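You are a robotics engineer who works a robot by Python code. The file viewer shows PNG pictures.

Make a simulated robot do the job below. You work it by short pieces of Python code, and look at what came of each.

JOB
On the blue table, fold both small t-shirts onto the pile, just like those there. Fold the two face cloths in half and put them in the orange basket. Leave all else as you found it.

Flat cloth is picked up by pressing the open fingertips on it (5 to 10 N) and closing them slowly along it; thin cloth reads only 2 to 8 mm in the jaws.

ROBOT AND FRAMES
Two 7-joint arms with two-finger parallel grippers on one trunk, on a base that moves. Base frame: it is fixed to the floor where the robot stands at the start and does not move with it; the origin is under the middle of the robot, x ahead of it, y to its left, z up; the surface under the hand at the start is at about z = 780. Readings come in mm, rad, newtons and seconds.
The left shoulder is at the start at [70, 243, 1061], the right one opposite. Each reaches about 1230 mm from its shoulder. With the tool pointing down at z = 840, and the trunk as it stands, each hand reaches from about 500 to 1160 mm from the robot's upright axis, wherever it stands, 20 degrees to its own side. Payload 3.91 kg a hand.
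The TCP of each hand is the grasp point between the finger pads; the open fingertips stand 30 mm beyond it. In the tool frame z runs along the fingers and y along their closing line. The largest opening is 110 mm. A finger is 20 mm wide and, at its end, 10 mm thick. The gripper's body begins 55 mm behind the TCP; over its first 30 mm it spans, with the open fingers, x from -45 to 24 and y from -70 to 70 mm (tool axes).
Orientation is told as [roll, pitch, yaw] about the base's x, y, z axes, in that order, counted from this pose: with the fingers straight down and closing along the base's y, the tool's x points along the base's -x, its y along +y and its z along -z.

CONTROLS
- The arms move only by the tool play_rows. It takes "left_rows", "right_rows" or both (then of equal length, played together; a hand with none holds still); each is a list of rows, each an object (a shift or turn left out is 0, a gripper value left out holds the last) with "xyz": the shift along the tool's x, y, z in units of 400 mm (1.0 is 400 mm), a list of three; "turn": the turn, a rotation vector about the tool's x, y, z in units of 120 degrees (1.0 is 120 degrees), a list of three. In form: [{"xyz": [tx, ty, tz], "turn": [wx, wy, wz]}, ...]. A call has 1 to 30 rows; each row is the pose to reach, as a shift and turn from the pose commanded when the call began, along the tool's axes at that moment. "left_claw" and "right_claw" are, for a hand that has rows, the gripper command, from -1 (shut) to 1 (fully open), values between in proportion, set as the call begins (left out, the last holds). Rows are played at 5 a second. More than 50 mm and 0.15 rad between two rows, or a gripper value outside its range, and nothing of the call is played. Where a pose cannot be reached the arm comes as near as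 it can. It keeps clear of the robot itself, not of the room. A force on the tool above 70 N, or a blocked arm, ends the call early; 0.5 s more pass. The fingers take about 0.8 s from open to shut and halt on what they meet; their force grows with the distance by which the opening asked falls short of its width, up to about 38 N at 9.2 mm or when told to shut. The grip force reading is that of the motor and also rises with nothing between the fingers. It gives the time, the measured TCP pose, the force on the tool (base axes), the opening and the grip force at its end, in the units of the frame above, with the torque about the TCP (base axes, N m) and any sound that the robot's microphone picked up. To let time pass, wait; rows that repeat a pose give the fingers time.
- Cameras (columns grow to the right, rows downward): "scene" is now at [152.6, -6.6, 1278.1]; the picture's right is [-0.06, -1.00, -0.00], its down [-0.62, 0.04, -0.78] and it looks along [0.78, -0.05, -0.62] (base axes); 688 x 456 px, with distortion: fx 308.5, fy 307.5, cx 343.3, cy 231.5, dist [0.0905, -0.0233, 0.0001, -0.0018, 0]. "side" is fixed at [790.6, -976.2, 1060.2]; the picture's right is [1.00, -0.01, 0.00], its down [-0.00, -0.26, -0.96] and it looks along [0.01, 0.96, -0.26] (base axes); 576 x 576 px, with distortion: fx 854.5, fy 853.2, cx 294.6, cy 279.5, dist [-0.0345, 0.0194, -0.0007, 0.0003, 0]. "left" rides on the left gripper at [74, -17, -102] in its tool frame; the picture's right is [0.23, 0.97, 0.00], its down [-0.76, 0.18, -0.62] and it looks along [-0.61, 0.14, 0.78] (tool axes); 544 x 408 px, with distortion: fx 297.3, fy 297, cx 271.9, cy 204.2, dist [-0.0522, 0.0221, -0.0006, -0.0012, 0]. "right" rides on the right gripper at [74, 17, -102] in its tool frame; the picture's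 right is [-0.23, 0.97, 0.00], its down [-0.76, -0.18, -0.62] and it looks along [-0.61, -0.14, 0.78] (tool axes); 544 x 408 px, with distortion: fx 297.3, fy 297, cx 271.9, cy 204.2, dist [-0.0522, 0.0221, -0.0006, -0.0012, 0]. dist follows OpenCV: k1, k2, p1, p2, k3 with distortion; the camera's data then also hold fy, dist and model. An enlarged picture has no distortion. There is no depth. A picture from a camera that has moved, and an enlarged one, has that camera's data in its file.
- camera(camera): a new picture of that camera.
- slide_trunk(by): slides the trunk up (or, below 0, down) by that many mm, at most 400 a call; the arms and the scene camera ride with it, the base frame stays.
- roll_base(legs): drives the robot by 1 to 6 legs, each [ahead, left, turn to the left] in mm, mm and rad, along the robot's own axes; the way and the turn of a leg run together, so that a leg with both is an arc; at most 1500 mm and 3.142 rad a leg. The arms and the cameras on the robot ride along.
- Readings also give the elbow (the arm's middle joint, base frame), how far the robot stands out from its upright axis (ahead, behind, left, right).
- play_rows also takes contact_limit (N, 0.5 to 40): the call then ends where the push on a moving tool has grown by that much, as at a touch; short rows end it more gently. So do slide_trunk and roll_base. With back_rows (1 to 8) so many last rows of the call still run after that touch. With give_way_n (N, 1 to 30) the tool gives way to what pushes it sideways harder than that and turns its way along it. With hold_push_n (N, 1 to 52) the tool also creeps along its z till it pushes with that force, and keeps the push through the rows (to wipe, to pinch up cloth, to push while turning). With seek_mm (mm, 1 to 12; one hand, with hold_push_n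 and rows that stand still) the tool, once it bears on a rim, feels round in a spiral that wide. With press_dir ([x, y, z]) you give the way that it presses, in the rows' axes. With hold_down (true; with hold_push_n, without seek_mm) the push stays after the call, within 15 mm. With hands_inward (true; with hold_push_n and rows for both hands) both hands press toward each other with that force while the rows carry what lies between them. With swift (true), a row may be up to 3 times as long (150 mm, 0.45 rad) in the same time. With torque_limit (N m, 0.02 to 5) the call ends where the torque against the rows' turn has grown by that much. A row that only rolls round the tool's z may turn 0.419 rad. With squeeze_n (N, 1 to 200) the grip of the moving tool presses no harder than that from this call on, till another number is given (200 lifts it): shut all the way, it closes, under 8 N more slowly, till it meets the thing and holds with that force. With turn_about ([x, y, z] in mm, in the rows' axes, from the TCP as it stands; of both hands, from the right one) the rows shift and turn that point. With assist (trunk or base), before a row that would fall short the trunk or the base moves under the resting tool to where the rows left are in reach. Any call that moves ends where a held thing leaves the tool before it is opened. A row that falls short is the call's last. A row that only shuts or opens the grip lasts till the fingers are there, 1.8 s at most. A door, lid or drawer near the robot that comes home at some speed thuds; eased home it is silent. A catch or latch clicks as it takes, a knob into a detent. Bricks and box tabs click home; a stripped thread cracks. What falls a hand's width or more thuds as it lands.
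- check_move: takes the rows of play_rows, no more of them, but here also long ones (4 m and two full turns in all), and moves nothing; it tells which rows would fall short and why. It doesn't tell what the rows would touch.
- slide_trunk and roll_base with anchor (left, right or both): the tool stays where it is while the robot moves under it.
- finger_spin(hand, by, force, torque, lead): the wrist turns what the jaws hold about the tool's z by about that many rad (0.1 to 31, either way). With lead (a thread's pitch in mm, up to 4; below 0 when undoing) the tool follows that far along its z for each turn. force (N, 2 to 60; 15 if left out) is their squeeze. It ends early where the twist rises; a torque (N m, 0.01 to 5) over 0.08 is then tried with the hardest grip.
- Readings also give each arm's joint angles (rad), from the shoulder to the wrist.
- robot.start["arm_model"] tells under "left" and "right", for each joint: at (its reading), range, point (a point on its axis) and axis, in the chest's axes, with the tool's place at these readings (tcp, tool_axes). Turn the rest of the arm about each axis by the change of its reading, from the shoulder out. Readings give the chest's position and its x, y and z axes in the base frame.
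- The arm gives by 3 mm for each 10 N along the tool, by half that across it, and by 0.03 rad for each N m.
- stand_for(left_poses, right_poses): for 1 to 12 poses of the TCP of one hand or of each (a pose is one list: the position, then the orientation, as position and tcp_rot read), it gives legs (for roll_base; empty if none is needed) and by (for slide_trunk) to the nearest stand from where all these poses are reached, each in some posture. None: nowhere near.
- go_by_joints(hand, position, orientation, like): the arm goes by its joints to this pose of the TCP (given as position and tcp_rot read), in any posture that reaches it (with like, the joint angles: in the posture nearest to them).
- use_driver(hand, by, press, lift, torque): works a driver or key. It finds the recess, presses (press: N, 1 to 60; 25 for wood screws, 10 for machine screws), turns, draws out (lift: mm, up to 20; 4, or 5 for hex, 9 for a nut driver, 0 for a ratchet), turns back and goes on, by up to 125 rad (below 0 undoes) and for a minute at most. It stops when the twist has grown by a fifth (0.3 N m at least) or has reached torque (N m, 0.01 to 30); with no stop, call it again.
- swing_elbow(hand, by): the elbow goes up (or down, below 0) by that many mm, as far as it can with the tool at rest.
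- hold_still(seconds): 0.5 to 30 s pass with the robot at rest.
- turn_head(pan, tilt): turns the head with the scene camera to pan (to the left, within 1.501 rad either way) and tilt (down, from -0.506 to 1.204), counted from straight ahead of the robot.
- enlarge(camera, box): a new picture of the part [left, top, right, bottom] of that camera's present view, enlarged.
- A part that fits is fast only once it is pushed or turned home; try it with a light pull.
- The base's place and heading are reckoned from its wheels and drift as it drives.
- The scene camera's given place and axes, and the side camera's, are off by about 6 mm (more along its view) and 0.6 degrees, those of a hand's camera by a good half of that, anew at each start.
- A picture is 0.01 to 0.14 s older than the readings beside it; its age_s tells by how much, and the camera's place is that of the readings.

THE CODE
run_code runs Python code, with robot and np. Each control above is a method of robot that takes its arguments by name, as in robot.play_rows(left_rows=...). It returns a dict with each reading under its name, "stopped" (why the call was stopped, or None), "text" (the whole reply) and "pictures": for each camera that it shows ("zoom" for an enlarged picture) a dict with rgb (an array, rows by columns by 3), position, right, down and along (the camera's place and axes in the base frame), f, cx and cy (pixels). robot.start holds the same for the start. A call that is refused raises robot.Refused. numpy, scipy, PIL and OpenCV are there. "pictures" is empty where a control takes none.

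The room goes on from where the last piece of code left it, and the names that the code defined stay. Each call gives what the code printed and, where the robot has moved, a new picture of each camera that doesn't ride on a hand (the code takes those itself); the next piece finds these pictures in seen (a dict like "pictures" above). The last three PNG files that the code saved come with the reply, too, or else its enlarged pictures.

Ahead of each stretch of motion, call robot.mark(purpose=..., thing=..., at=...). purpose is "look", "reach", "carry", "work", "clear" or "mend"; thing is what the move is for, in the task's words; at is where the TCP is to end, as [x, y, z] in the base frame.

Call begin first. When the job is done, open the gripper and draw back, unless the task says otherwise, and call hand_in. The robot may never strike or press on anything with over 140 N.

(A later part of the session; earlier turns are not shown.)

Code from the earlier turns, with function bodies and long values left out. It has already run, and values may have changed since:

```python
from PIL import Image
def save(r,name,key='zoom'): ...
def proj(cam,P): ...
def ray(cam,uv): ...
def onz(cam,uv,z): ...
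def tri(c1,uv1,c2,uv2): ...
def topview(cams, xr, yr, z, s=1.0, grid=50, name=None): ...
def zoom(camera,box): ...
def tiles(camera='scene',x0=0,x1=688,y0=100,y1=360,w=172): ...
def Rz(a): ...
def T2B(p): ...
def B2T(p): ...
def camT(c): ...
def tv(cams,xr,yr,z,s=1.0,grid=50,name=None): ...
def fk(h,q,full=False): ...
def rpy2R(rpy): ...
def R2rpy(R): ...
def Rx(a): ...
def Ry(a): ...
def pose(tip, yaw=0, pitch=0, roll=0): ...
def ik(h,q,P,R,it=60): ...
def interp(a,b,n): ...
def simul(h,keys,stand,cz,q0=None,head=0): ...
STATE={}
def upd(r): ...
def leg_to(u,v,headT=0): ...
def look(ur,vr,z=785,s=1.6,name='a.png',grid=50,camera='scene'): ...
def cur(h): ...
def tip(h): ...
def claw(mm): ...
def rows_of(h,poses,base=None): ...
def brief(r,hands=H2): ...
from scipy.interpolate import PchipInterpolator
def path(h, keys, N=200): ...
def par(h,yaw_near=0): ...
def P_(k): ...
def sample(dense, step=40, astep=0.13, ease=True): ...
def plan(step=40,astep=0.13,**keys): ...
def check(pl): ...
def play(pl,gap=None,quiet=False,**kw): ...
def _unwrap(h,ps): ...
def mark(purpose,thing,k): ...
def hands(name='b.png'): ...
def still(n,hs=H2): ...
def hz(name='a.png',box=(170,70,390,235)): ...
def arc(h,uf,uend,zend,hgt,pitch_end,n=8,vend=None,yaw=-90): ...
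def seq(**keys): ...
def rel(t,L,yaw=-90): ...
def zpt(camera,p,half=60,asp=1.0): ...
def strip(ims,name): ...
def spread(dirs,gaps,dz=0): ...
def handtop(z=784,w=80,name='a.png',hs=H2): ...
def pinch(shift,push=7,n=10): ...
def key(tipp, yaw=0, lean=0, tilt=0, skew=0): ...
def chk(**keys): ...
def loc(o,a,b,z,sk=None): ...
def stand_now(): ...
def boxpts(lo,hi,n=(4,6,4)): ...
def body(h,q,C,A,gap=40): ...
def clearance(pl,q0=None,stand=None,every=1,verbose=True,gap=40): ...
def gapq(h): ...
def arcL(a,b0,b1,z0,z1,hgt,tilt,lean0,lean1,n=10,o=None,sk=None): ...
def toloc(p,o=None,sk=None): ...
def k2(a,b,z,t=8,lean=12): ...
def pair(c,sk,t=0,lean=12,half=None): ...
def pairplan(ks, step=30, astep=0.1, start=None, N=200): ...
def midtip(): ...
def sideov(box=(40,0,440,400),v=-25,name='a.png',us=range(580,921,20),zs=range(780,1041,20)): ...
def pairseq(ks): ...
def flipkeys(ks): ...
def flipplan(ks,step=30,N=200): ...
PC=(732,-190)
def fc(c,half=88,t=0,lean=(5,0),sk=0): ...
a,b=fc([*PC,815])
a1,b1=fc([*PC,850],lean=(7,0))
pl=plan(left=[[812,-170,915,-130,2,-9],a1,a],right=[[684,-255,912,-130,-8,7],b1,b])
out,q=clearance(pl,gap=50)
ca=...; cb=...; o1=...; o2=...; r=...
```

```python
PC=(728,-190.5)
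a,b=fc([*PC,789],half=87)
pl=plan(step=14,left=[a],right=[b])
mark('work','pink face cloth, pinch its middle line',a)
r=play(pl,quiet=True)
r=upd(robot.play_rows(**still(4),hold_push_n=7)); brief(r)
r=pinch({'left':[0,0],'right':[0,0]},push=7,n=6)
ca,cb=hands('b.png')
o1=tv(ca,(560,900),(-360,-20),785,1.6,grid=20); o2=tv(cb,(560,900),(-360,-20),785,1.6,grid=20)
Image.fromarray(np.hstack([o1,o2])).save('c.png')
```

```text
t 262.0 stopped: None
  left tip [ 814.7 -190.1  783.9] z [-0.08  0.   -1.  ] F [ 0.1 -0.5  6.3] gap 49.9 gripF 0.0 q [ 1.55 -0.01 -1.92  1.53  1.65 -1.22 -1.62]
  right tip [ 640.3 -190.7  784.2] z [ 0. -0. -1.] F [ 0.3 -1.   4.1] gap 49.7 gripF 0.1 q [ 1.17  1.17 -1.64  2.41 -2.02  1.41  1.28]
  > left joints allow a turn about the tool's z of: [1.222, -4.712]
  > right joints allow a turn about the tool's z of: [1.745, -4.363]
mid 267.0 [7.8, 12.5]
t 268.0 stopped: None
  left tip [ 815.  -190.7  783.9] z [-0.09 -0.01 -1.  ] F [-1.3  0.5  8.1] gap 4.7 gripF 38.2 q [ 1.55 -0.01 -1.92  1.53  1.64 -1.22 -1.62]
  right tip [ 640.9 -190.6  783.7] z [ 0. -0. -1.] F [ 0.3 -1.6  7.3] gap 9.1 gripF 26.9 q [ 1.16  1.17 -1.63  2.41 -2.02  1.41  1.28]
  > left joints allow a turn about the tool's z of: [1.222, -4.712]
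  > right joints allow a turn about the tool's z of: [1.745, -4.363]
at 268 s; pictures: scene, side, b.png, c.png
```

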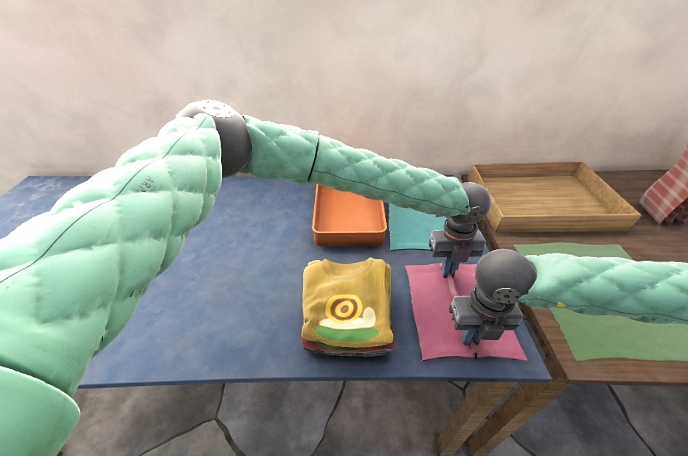

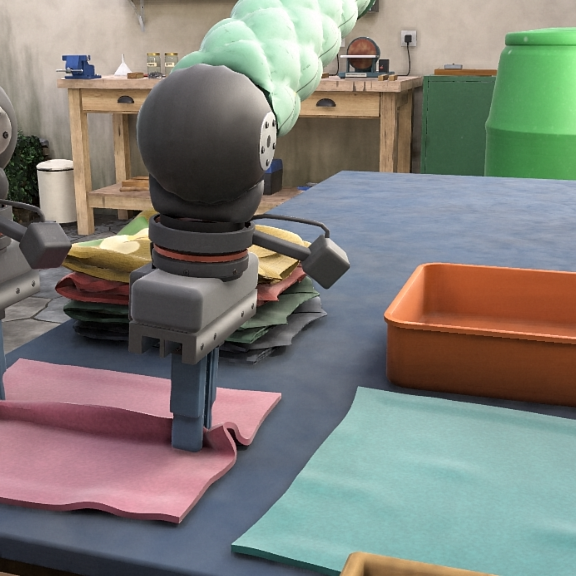

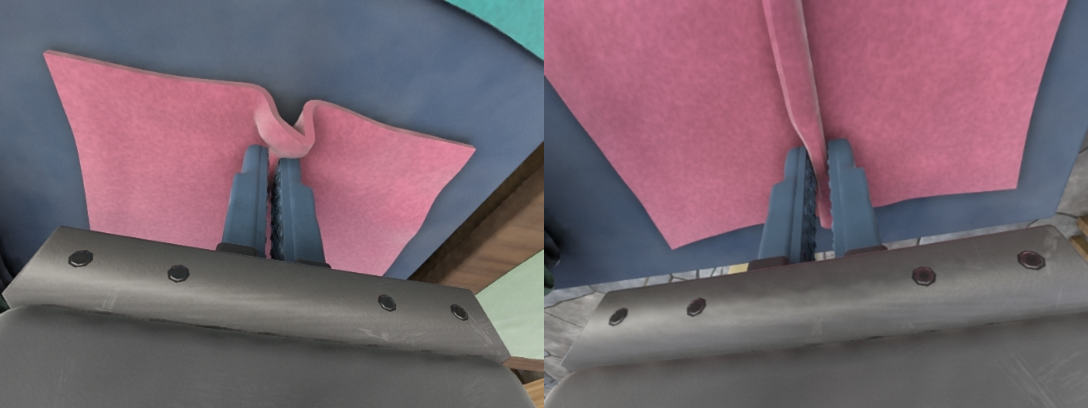

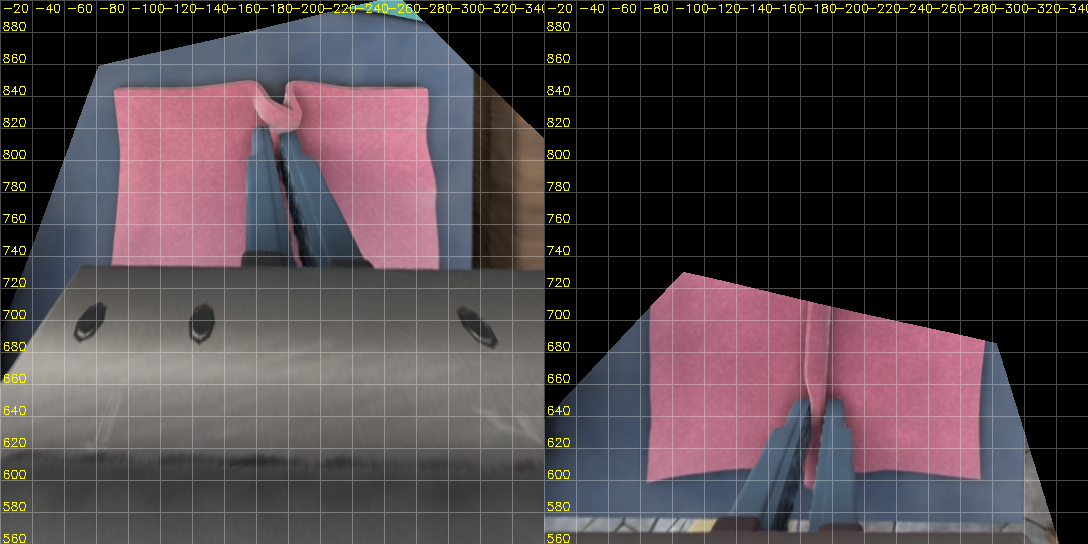

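```python
def fcplan(ks,step=30,N=200,half=87):
    # rows: u,v,z,tilt,leanL,leanR,skew
    K=np.array(ks,float); D=PchipInterpolator(np.linspace(0,1,len(K)),K)(np.linspace(0,1,N))
    ps=[fc(d[:3],half,d[3],(d[4],d[5]),d[6]) for d in D]
    return sample({'left':np.array([p[0] for p in ps]),'right':np.array([p[1] for p in ps])},step,0.08)
m=midtip()
ks=[[*m,0,5,0,0],[m[0]+2,m[1],850,0,5,0,0],[m[0]+20,m[1],930,0,5,1,0],[860,-180,985,0,6,4,0],[1020,-120,985,0,8,7,0],[1083,15,965,0,9,9,0]]
pl=fcplan(ks,step=28); out,q=clearance(pl,gap=8); check(pl)
mark('carry','pink face cloth, folded in half, to the orange basket',fc([1083,100,797],87,-20,(9,9))[0])
if min(o[1] for o in out)>10: r=play(pl)
robot.camera(camera='side')
A_=zoom('scene',[270,110,440,260]); B_=zoom('side',[330,80,576,400])
strip([A_['rgb'],B_['rgb']],'a.png'); ca,cb=hands('b.png')
o1=tv(ca,(900,1280),(-100,220),845,1.6,grid=20); o2=tv(cb,(900,1280),(-100,220),845,1.6,grid=20)
Image.fromarray(np.hstack([o1,o2])).save('c.png')
```

```text
closest (21, 21, 'forearm', 'wrist') end (22, 21, 'forearm', 'wrist') max ik err 0 lowest body z 879 {'left': array([ 1.58, -0.  , -1.67,  0.63,  1.75, -1.64, -2.51]), 'right': array([ 1.58,  0.55, -1.63,  1.69, -1.71,  1.46,  1.14])}
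23 rows; check: every row is in reach
t 273.1 stopped: None
  left tip [1168.6   15.5  963.2] z [-0.15  0.01 -0.99] F [-0.9  0.   0.2] gap 4.7 gripF 38.2 q [ 1.63  0.04 -1.78  0.74  1.85 -1.6  -2.45]
  right tip [996.1  14.3 962.3] z [ 0.15 -0.   -0.99] F [ 0.1 -0.2  0.3] gap 8.1 gripF 27.7 q [ 1.47  0.57 -1.47  1.73 -1.8   1.57  1.15]
  > left joints allow a turn about the tool's z of: [0.524, -5.585]
  > right joints allow a turn about the tool's z of: [1.92, -4.014]
at 274 s; pictures: scene, side, a.png, b.png, c.png
```

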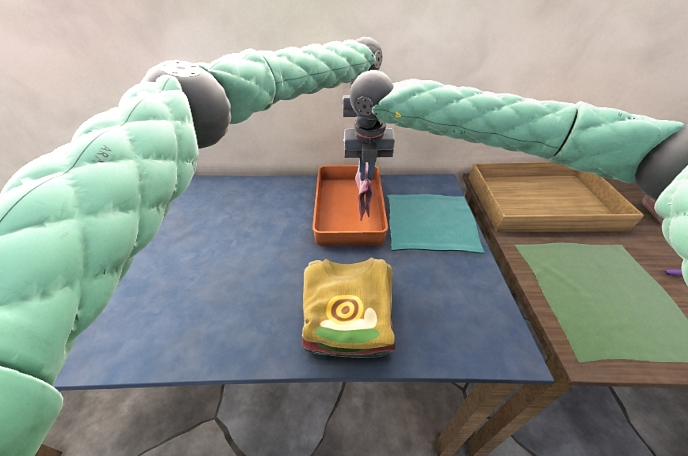

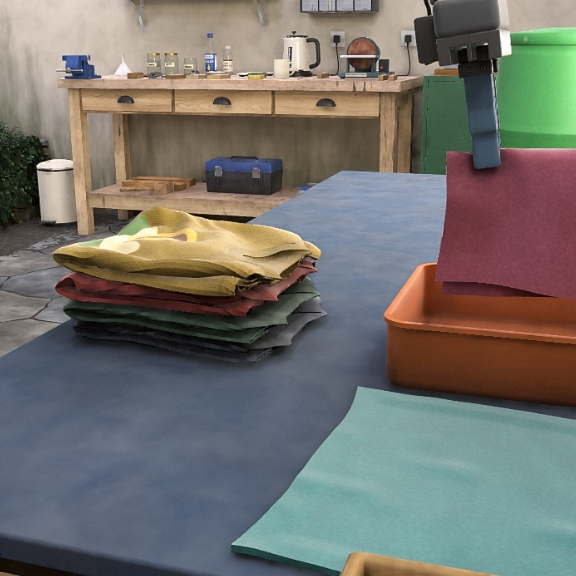

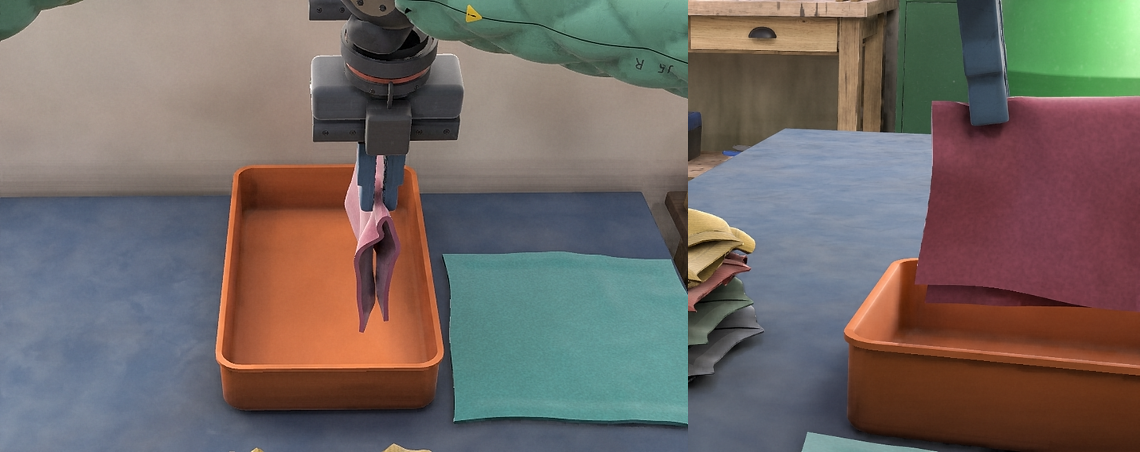

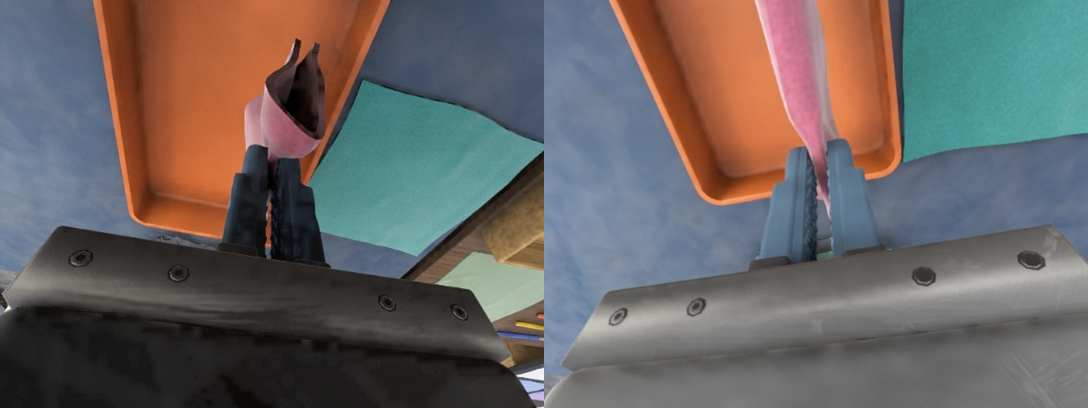

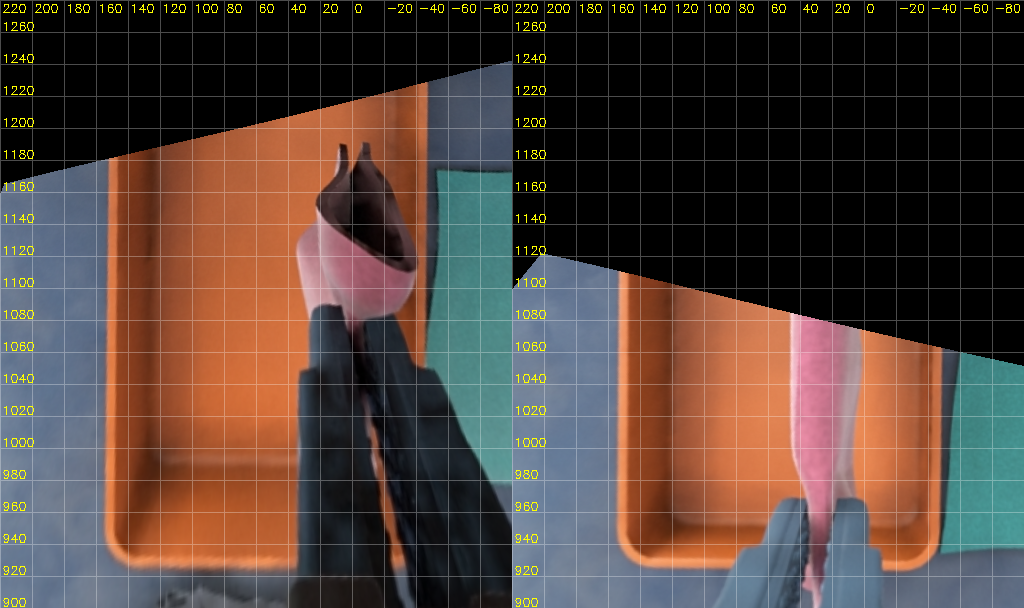

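```python
m=midtip()
ks=[[*m,0,9,9,0],[1084,-5,925,-4,9,10,0],[1084,-7,893,-8,9,11,0],[1084,10,882,-11,9,11,0],[1084,37,862,-14,9,12,0],[1084,64,835,-17,9,12,0],[1084,85,812,-20,9,12,0],[1084,97,798,-21,9,12,0]]
pl=fcplan(ks,step=13,half=86.5); out,q=clearance(pl,gap=8); check(pl)
if min(o[1] for o in out)>10: r=play(pl)
A_=zoom('scene',[290,130,420,250]); Image.fromarray(A_['rgb']).save('a.png'); ca,cb=hands('b.png')
o1=tv(ca,(900,1280),(-100,220),790,1.6,grid=20); o2=tv(cb,(900,1280),(-100,220),790,1.6,grid=20)
Image.fromarray(np.hstack([o1,o2])).save('c.png')
```

```text
closest (18, 13, 'forearm', 'wrist') end (18, 13, 'forearm', 'wrist') max ik err 0 lowest body z 843 {'left': array([ 1.32,  0.22, -1.45,  0.77,  1.76, -1.39, -2.68]), 'right': array([ 1.51,  0.25, -1.88,  1.5 , -1.92,  1.53,  1.28])}
19 rows; check: every row is in reach
t 279.6 stopped: None
  left tip [1169.6   97.8  797. ] z [-0.16 -0.36 -0.92] F [-0.8 -0.4  0.5] gap 4.4 gripF 38.3 q [ 1.4   0.25 -1.64  0.82  1.92 -1.32 -2.67]
  right tip [997.6  97.2 798. ] z [ 0.21 -0.35 -0.91] F [ 0.8 -0.5  0.8] gap 7.3 gripF 29.3 q [ 1.39  0.29 -1.69  1.53 -2.06  1.67  1.24]
  > left joints allow a turn about the tool's z of: [0.175, -5.934]
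  > right joints allow a turn about the tool's z of: [2.094, -4.189]
at 280 s; pictures: scene, side, a.png, b.png, c.png
```

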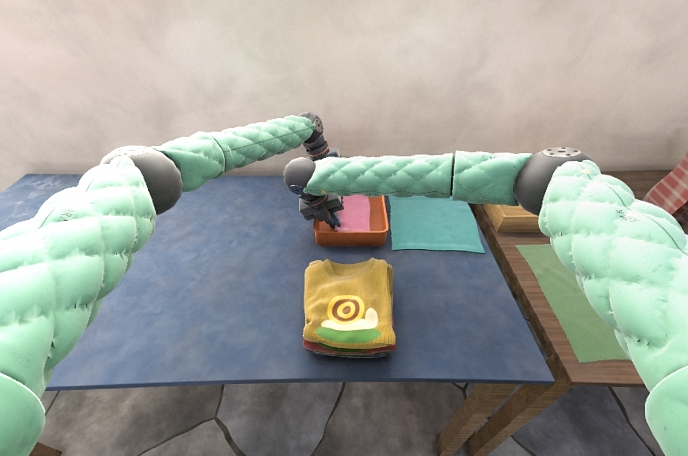

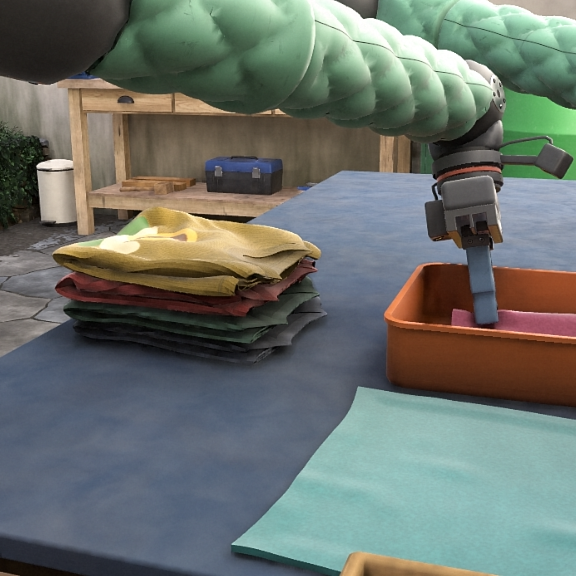

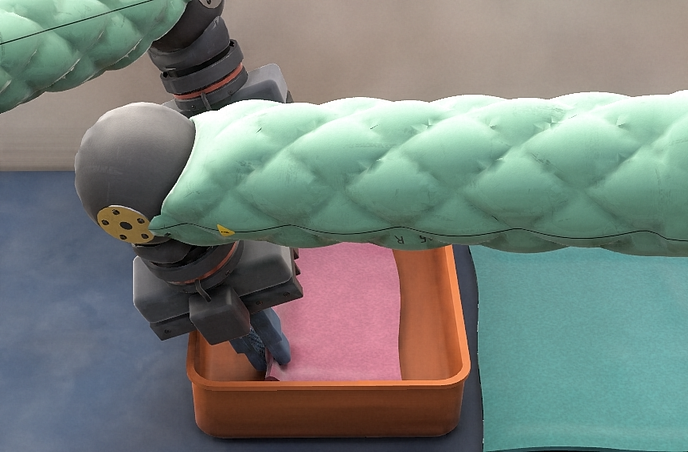

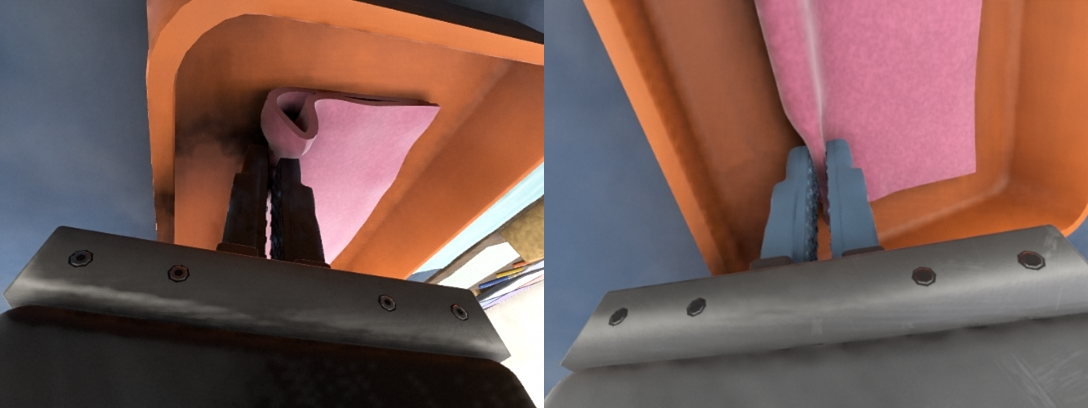

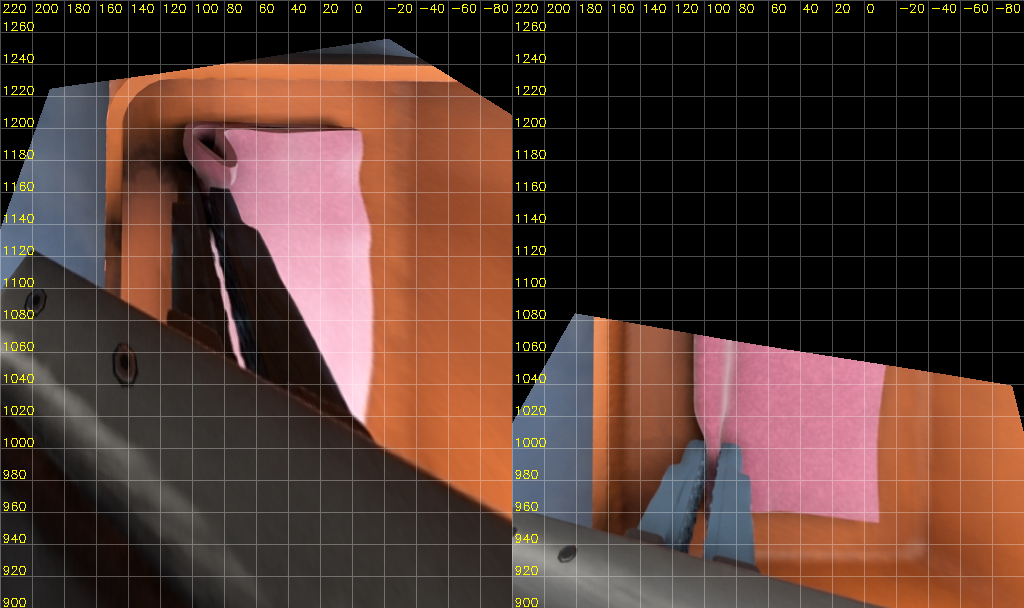

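```python
def fcseq(ks,half=86.5):
    ps=[fc(k[:3],half,k[3],(k[4],k[5]),k[6]) for k in ks]; return seq(left=[p[0] for p in ps],right=[p[1] for p in ps])
ks=[[1084,98,800,-18,9,12,0],[1084,101,803,-13,9,12,0],[1084,107,807,-8,9,12,0],[1084,112,815,-3,9,12,0],[1084,112,835,0,9,11,0],[1083,105,865,0,9,10,0],[1080,80,895,0,9,9,0],[1072,42,905,0,8,8,0],[1062,2,905,0,8,7,0],[1052,-38,903,0,7,6,0],[1044,-78,900,0,7,5,0],[1038,-115,895,0,6,4,0]]
pl=fcseq(ks); out,q=clearance(pl,gap=22); check(pl)
mark('clear','pink face cloth',fc([1038,-115,895],87)[0])
r=play(pl,gap=22)
zc=look((880,1280),(-380,220),787,1.5,name='a.png'); ca,cb=hands('b.png')
o1=tv(ca,(860,1240),(-360,0),785,1.5,grid=20); o2=tv(cb,(860,1240),(-360,0),785,1.5,grid=20)
Image.fromarray(np.hstack([o1,o2])).save('c.png')
```

```text
closest (0, 20, 'forearm', 'wrist') end (11, 35, 'forearm', 'wrist') max ik err 0 lowest body z 850 {'left': array([ 1.51, -0.13, -1.68,  0.66,  1.68, -1.53, -2.35]), 'right': array([ 1.48,  0.79, -1.62,  1.81, -1.72,  1.44,  1.03])}
12 rows; check: every row is in reach
t 282.5 stopped: None
  left tip [1125.1 -114.3  895.1] z [-0.1  -0.01 -0.99] F [-0.7  0.3  0.2] gap 21.6 gripF 0.0 q [ 1.56 -0.1  -1.77  0.74  1.78 -1.48 -2.31]
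  right tip [ 952.3 -115.6  895.4] z [ 0.07  0.   -1.  ] F [-0.1 -0.1  0.5] gap 22.4 gripF 0.0 q [ 1.37  0.79 -1.46  1.84 -1.79  1.53  1.03]
  > left joints allow a turn about the tool's z of: [0.524, -5.411]
  > right joints allow a turn about the tool's z of: [1.92, -4.014]
at 283 s; pictures: scene, side, a.png, b.png, c.png
```

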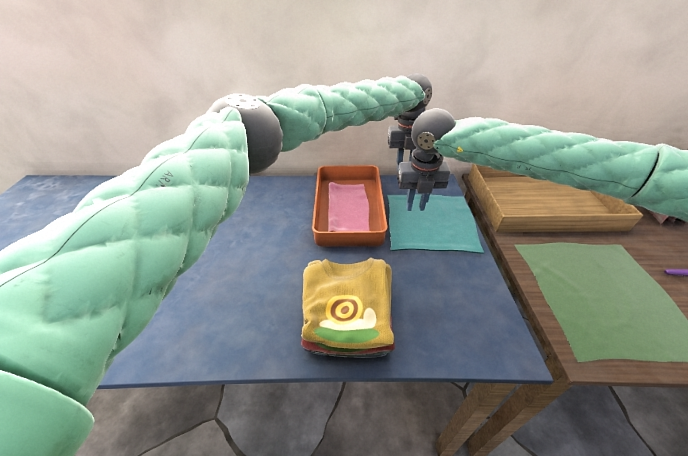

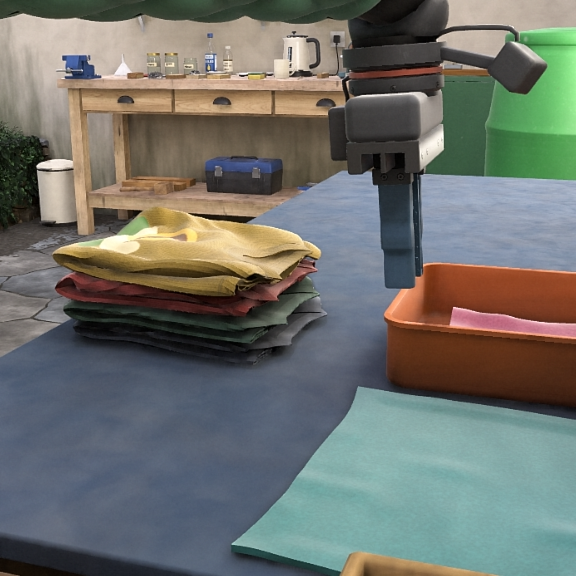

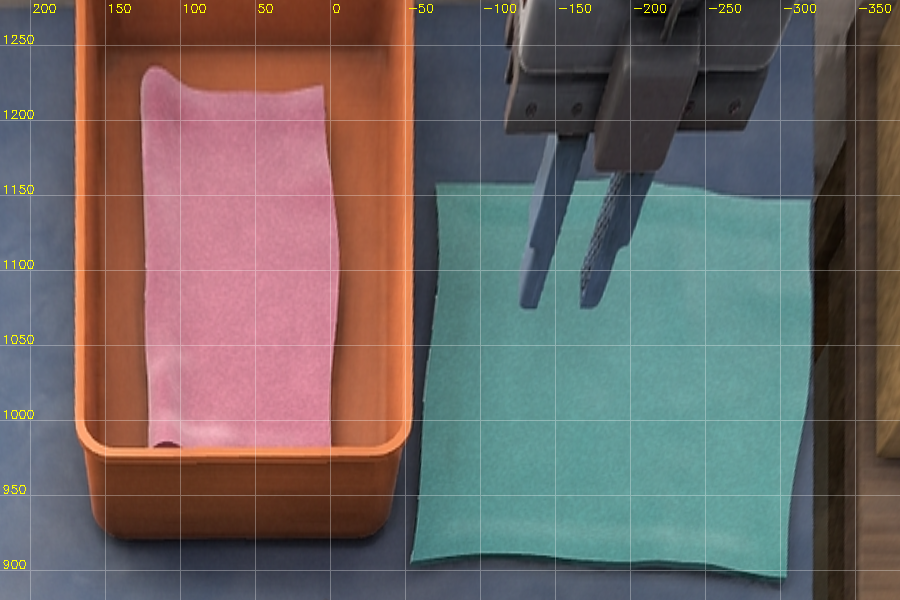

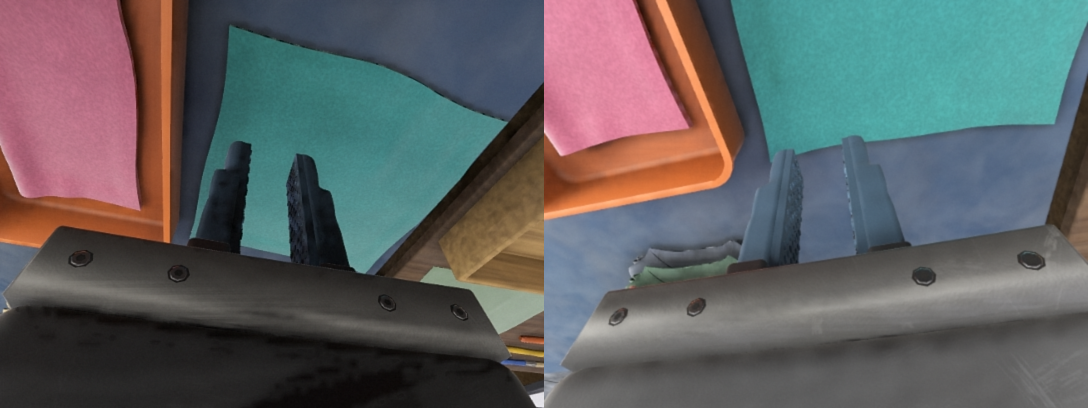

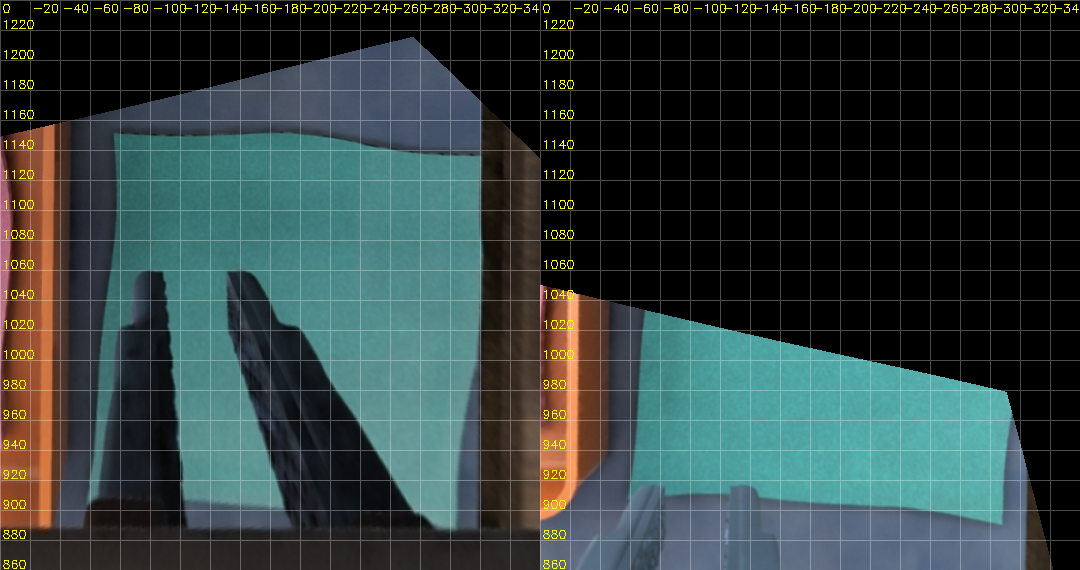

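```python
m=midtip()
ks=[[*m,0,6,4,0],[1029,-178,860,0,6,3,-3],[1026,-193,820,0,5,3,-3.8],[1026,-193,790,0,5,3,-3.8]]
pl=fcplan(ks,step=22); out,q=clearance(pl,gap=50); check(pl)
mark('reach','teal face cloth',fc([1026,-193,785],87,0,(5,3),-3.8)[0])
r=play(pl,gap=50)
ca,cb=hands('b.png')
o1=tv(ca,(860,1200),(-360,-20),785,1.6,grid=20); o2=tv(cb,(860,1200),(-360,-20),785,1.6,grid=20)
Image.fromarray(np.hstack([o1,o2])).save('c.png')
```

```text
closest (4, 3, 'forearm', 'wrist') end (7, 11, 'forearm', 'wrist') max ik err 116 lowest body z 869 {'left': array([ 1.37, -0.35, -1.62,  0.34,  1.54, -1.46, -2.5 ]), 'right': array([ 1.3 ,  0.87, -1.57,  1.78, -1.84,  1.37,  1.  ])}
8 rows; check: left hand would fall short: row 7, 8 (row 7: joint 2 at its end (1 is at the shoulder); short by 22.0 mm and 0.0 rad; the last pose is in reach with the trunk moved by -150.0 mm; with assist the robot looks for a place from which the rows are in reach)
t 285.2 stopped: None
  left tip [1111.  -199.4  822.1] z [-0.09  0.01 -1.  ] F [-0.8 -0.5  0.3] gap 50.4 gripF 0.1 q [ 1.4  -0.32 -1.58  0.42  1.51 -1.51 -2.46]
  right tip [ 939.1 -187.2  801.4] z [ 0.05 -0.01 -1.  ] F [-0.5 -0.3  0.7] gap 50.4 gripF 0.2 q [ 1.27  0.88 -1.51  1.81 -1.85  1.42  1.  ]
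  > left hand out of reach, approached as far as the arm can: row 7 (row 7: joint 2 at its end (1 is at the shoulder); short by 22.0 mm and 0.0 rad)
  > left joints allow a turn about the tool's z of: [0.349, -5.411]
  > right joints allow a turn about the tool's z of: [2.094, -4.014]
at 285 s; pictures: scene, side, b.png, c.png
```

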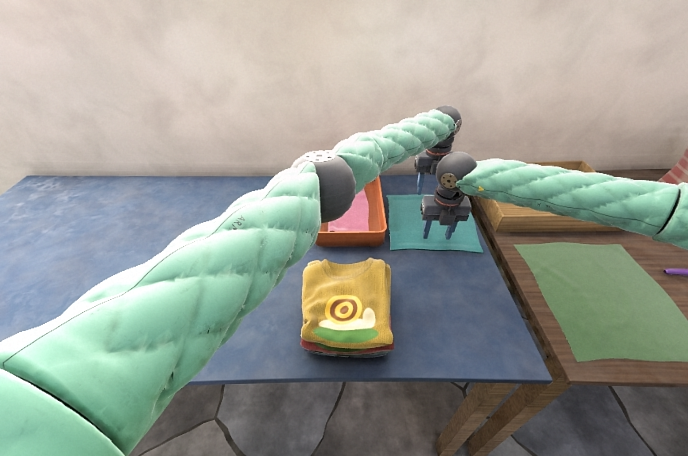

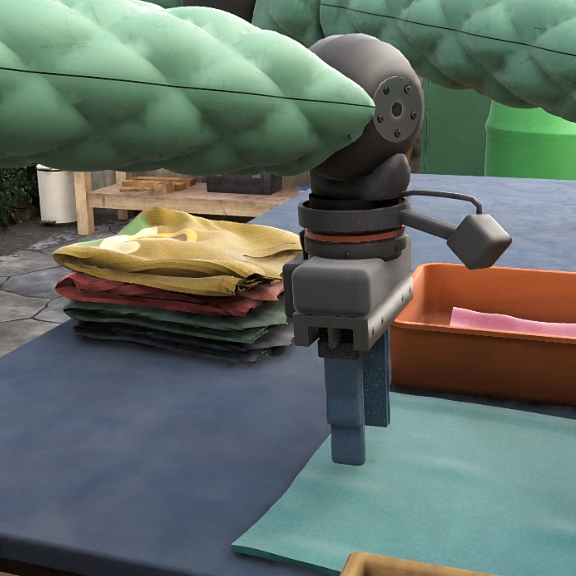

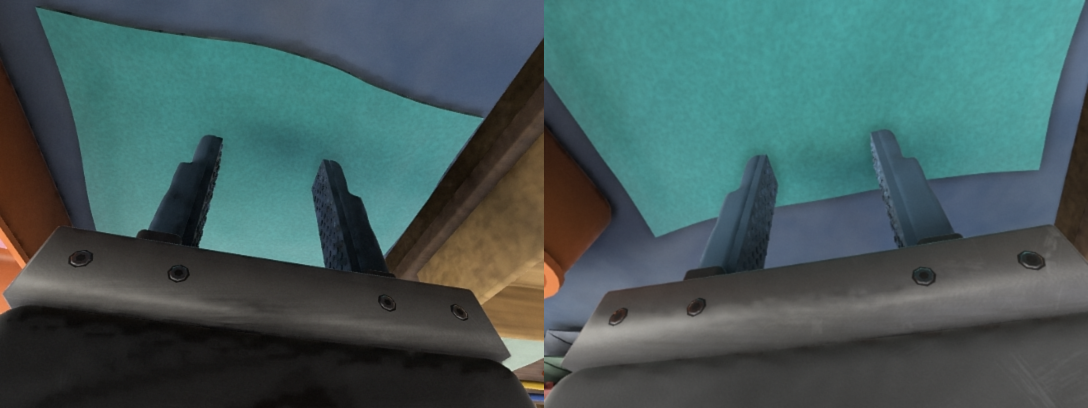

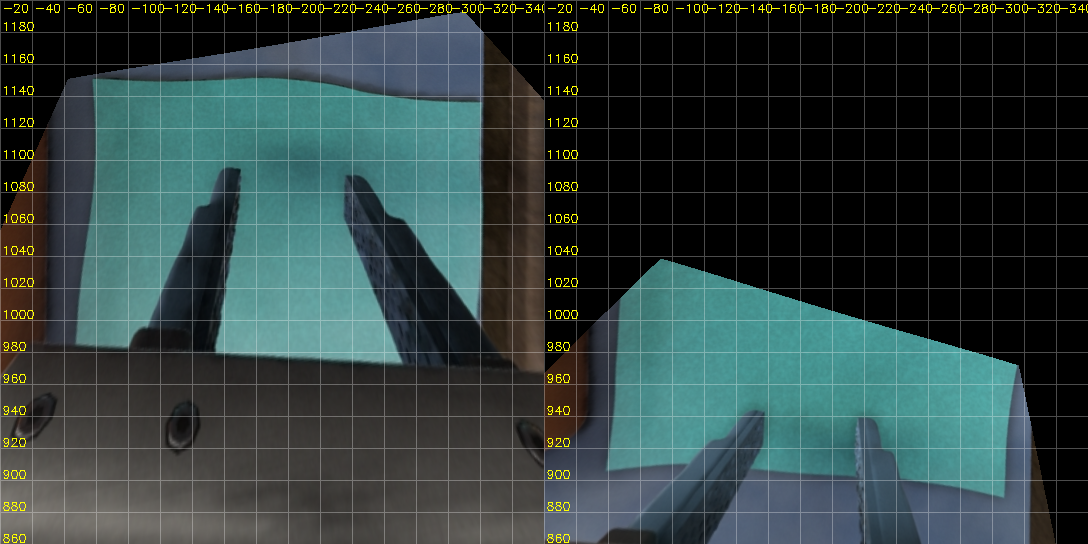

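```python
C0,A0=stand_now(); print(C0)
ks=[[1026,-193,815,0,5,3,-3.8],[1026,-193,783,0,5,3,-3.8],[1028,-193,880,0,6,4,-3],[1050,-150,975,0,8,7,-1],[1084,-5,965,0,9,9,0],[1084,-7,900,-8,9,11,0],[1084,50,860,-15,9,12,0],[1084,97,808,-21,9,12,0],[1084,112,840,0,9,11,0],[1050,100,950,0,9,11,0]]
p=fcplan(ks,step=35); p={h:[v[0]]*2+v for h,v in p.items()}
for d in ([0,0,-120],[60,0,0],[50,0,-80],[60,-30,0]):
    out,q=clearance(p,stand=(C0+d,A0),verbose=False,gap=20); out=out[1:]
    print(d,'closest',min(out,key=lambda o:o[1])[:4],'ik',max(out,key=lambda o:o[4])[::4],len(out))
print(STATE['stands out'])
```

```text
[ 182.79088053   76.71697333 1205.3       ]
[0, 0, -120] closest (9, 1, 'forearm', 'body') ik (1, 0) 28
[60, 0, 0] closest (1, 44, 'forearm', 'wrist') ik (1, 0) 28
[50, 0, -80] closest (1, 43, 'forearm', 'wrist') ik (1, 0) 28
[60, -30, 0] closest (20, 44, 'forearm', 'wrist') ik (1, 0) 28
[1060.0, 270.0, 320.0, 730.0]
at 285 s; pictures: none, as the robot has not moved
```

```python
mark('mend','teal face cloth, bring it into reach',fc([1026,-193,790],87,0,(5,3),-3.8)[0])
r=upd(robot.roll_base(legs=[[55.0,0.0,0.0]],anchor='both')); brief(r); print(B2T(list(r['robot x, y, heading'][:2])+[0]),np.degrees(r['robot x, y, heading'][2]))
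ca,cb=hands('b.png')
o1=tv(ca,(860,1200),(-360,-20),785,1.6,grid=20); o2=tv(cb,(860,1200),(-360,-20),785,1.6,grid=20)
Image.fromarray(np.hstack([o1,o2])).save('c.png')
a,b=fc([1026,-193,789],87,0,(5,3),-4); pl=plan(step=14,left=[a],right=[b]); check(pl)
```

```text
t 287.4 stopped: None
  left tip [1109.7 -199.9  822. ] z [-0.08  0.01 -1.  ] F [-0.7 -0.   0.3] gap 50.4 gripF 0.0 q [ 1.39 -0.16 -1.57  0.82  1.48 -1.51 -2.22]
  right tip [ 938.8 -187.7  800.9] z [ 0.05 -0.01 -1.  ] F [-0.1 -0.1  0.4] gap 50.4 gripF 0.0 q [ 1.25  0.94 -1.51  1.94 -1.88  1.43  1.08]
[224.66065801  82.26420084   0.        ] -17.76169164905552
4 rows; check: every row is in reach
at 287 s; pictures: scene, side, b.png, c.png
```

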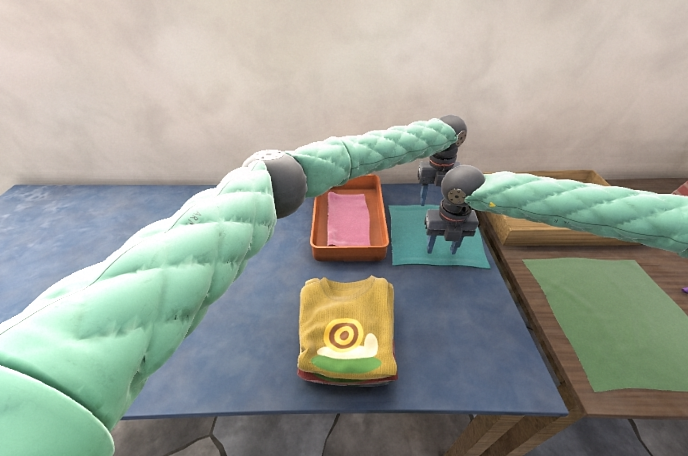

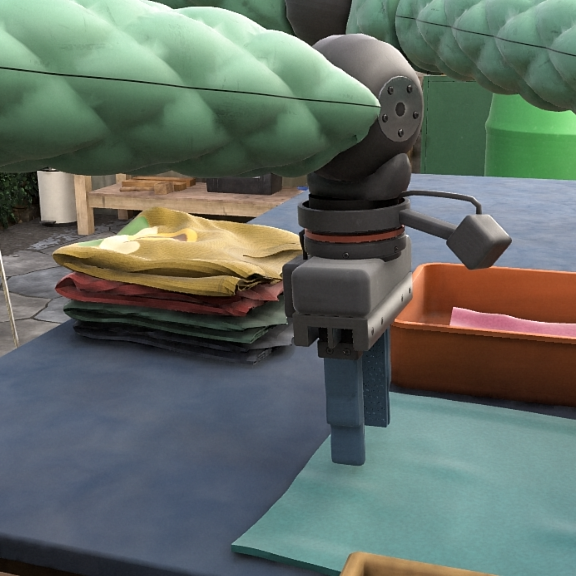

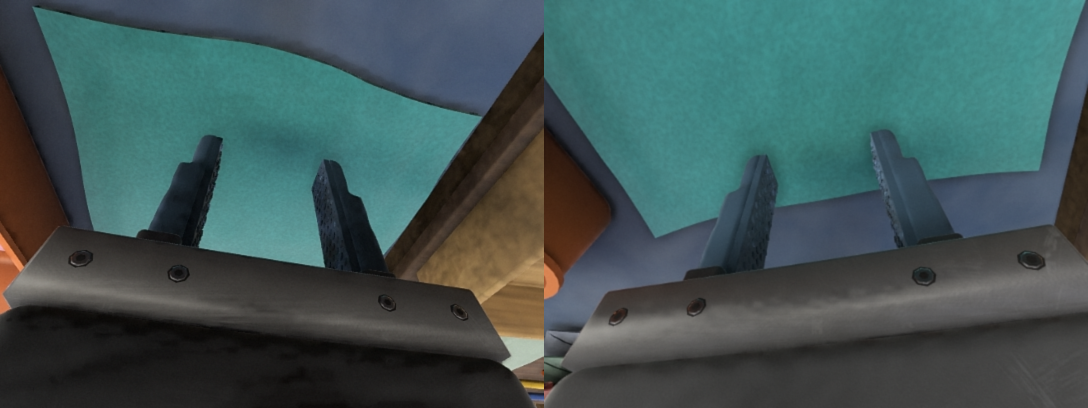

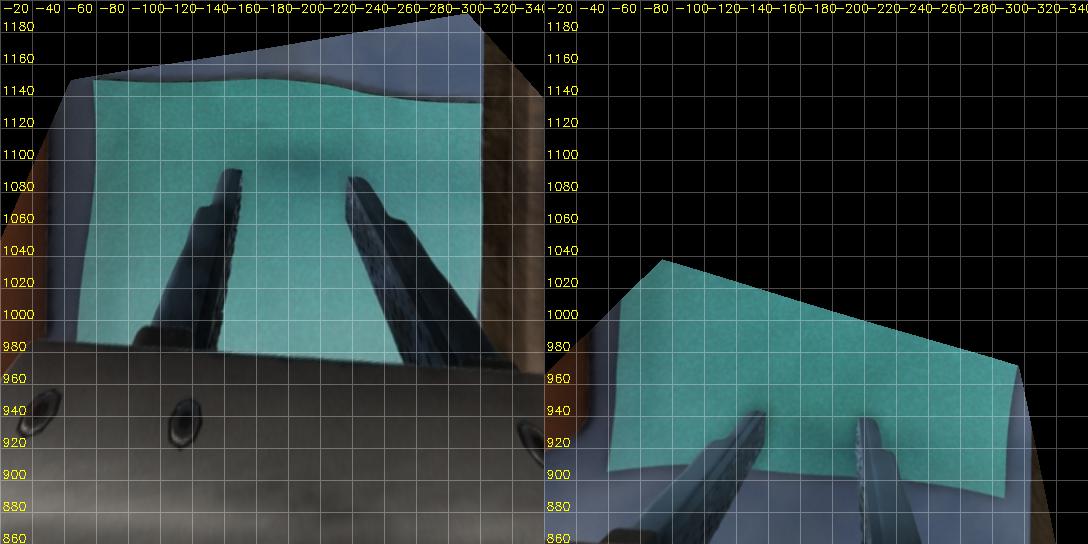

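```python
a,b=fc([1026,-196.5,789],87,0,(5,3),-4.3); pl=plan(step=14,left=[a],right=[b])
mark('work','teal face cloth, pinch its middle line',a)
r=play(pl,quiet=True)
r=upd(robot.play_rows(**still(5),hold_push_n=7)); brief(r)
r=pinch({'left':[0,0],'right':[0,0]},push=7,n=3)
ca,cb=hands('b.png')
o1=tv(ca,(860,1200),(-360,-20),785,1.6,grid=20); o2=tv(cb,(860,1200),(-360,-20),785,1.6,grid=20)
Image.fromarray(np.hstack([o1,o2])).save('c.png')
zc=look((880,1280),(-380,220),790,1.5,name='a.png')
```

```text
t 290.4 stopped: None
  left tip [1110.4 -201.9  783.8] z [-0.08  0.01 -1.  ] F [-0.3  1.   7. ] gap 50.4 gripF 0.1 q [ 1.34 -0.19 -1.57  0.75  1.45 -1.48 -2.27]
  right tip [ 939.3 -189.8  784.1] z [ 0.05 -0.   -1.  ] F [-0.3 -0.3  6.5] gap 50.2 gripF 0.0 q [ 1.23  0.94 -1.52  1.93 -1.9   1.4   1.08]
  > left joints allow a turn about the tool's z of: [0.698, -5.236]
  > right joints allow a turn about the tool's z of: [1.92, -4.014]
mid 294.0 [11.2, 12.7]
t 295.5 stopped: None
  left tip [1110.5 -202.4  784.4] z [-0.08  0.01 -1.  ] F [ 0.3 -0.4  7.7] gap 4.7 gripF 36.6 q [ 1.34 -0.19 -1.57  0.75  1.44 -1.48 -2.27]
  right tip [ 939.6 -190.   784. ] z [ 0.05 -0.   -1.  ] F [ 1.5 -0.4  6.4] gap 8.8 gripF 26.0 q [ 1.23  0.94 -1.52  1.92 -1.9   1.41  1.08]
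  > left joints allow a turn about the tool's z of: [0.698, -5.236]
  > right joints allow a turn about the tool's z of: [1.92, -4.014]
at 296 s; pictures: scene, side, b.png, c.png, a.png
```

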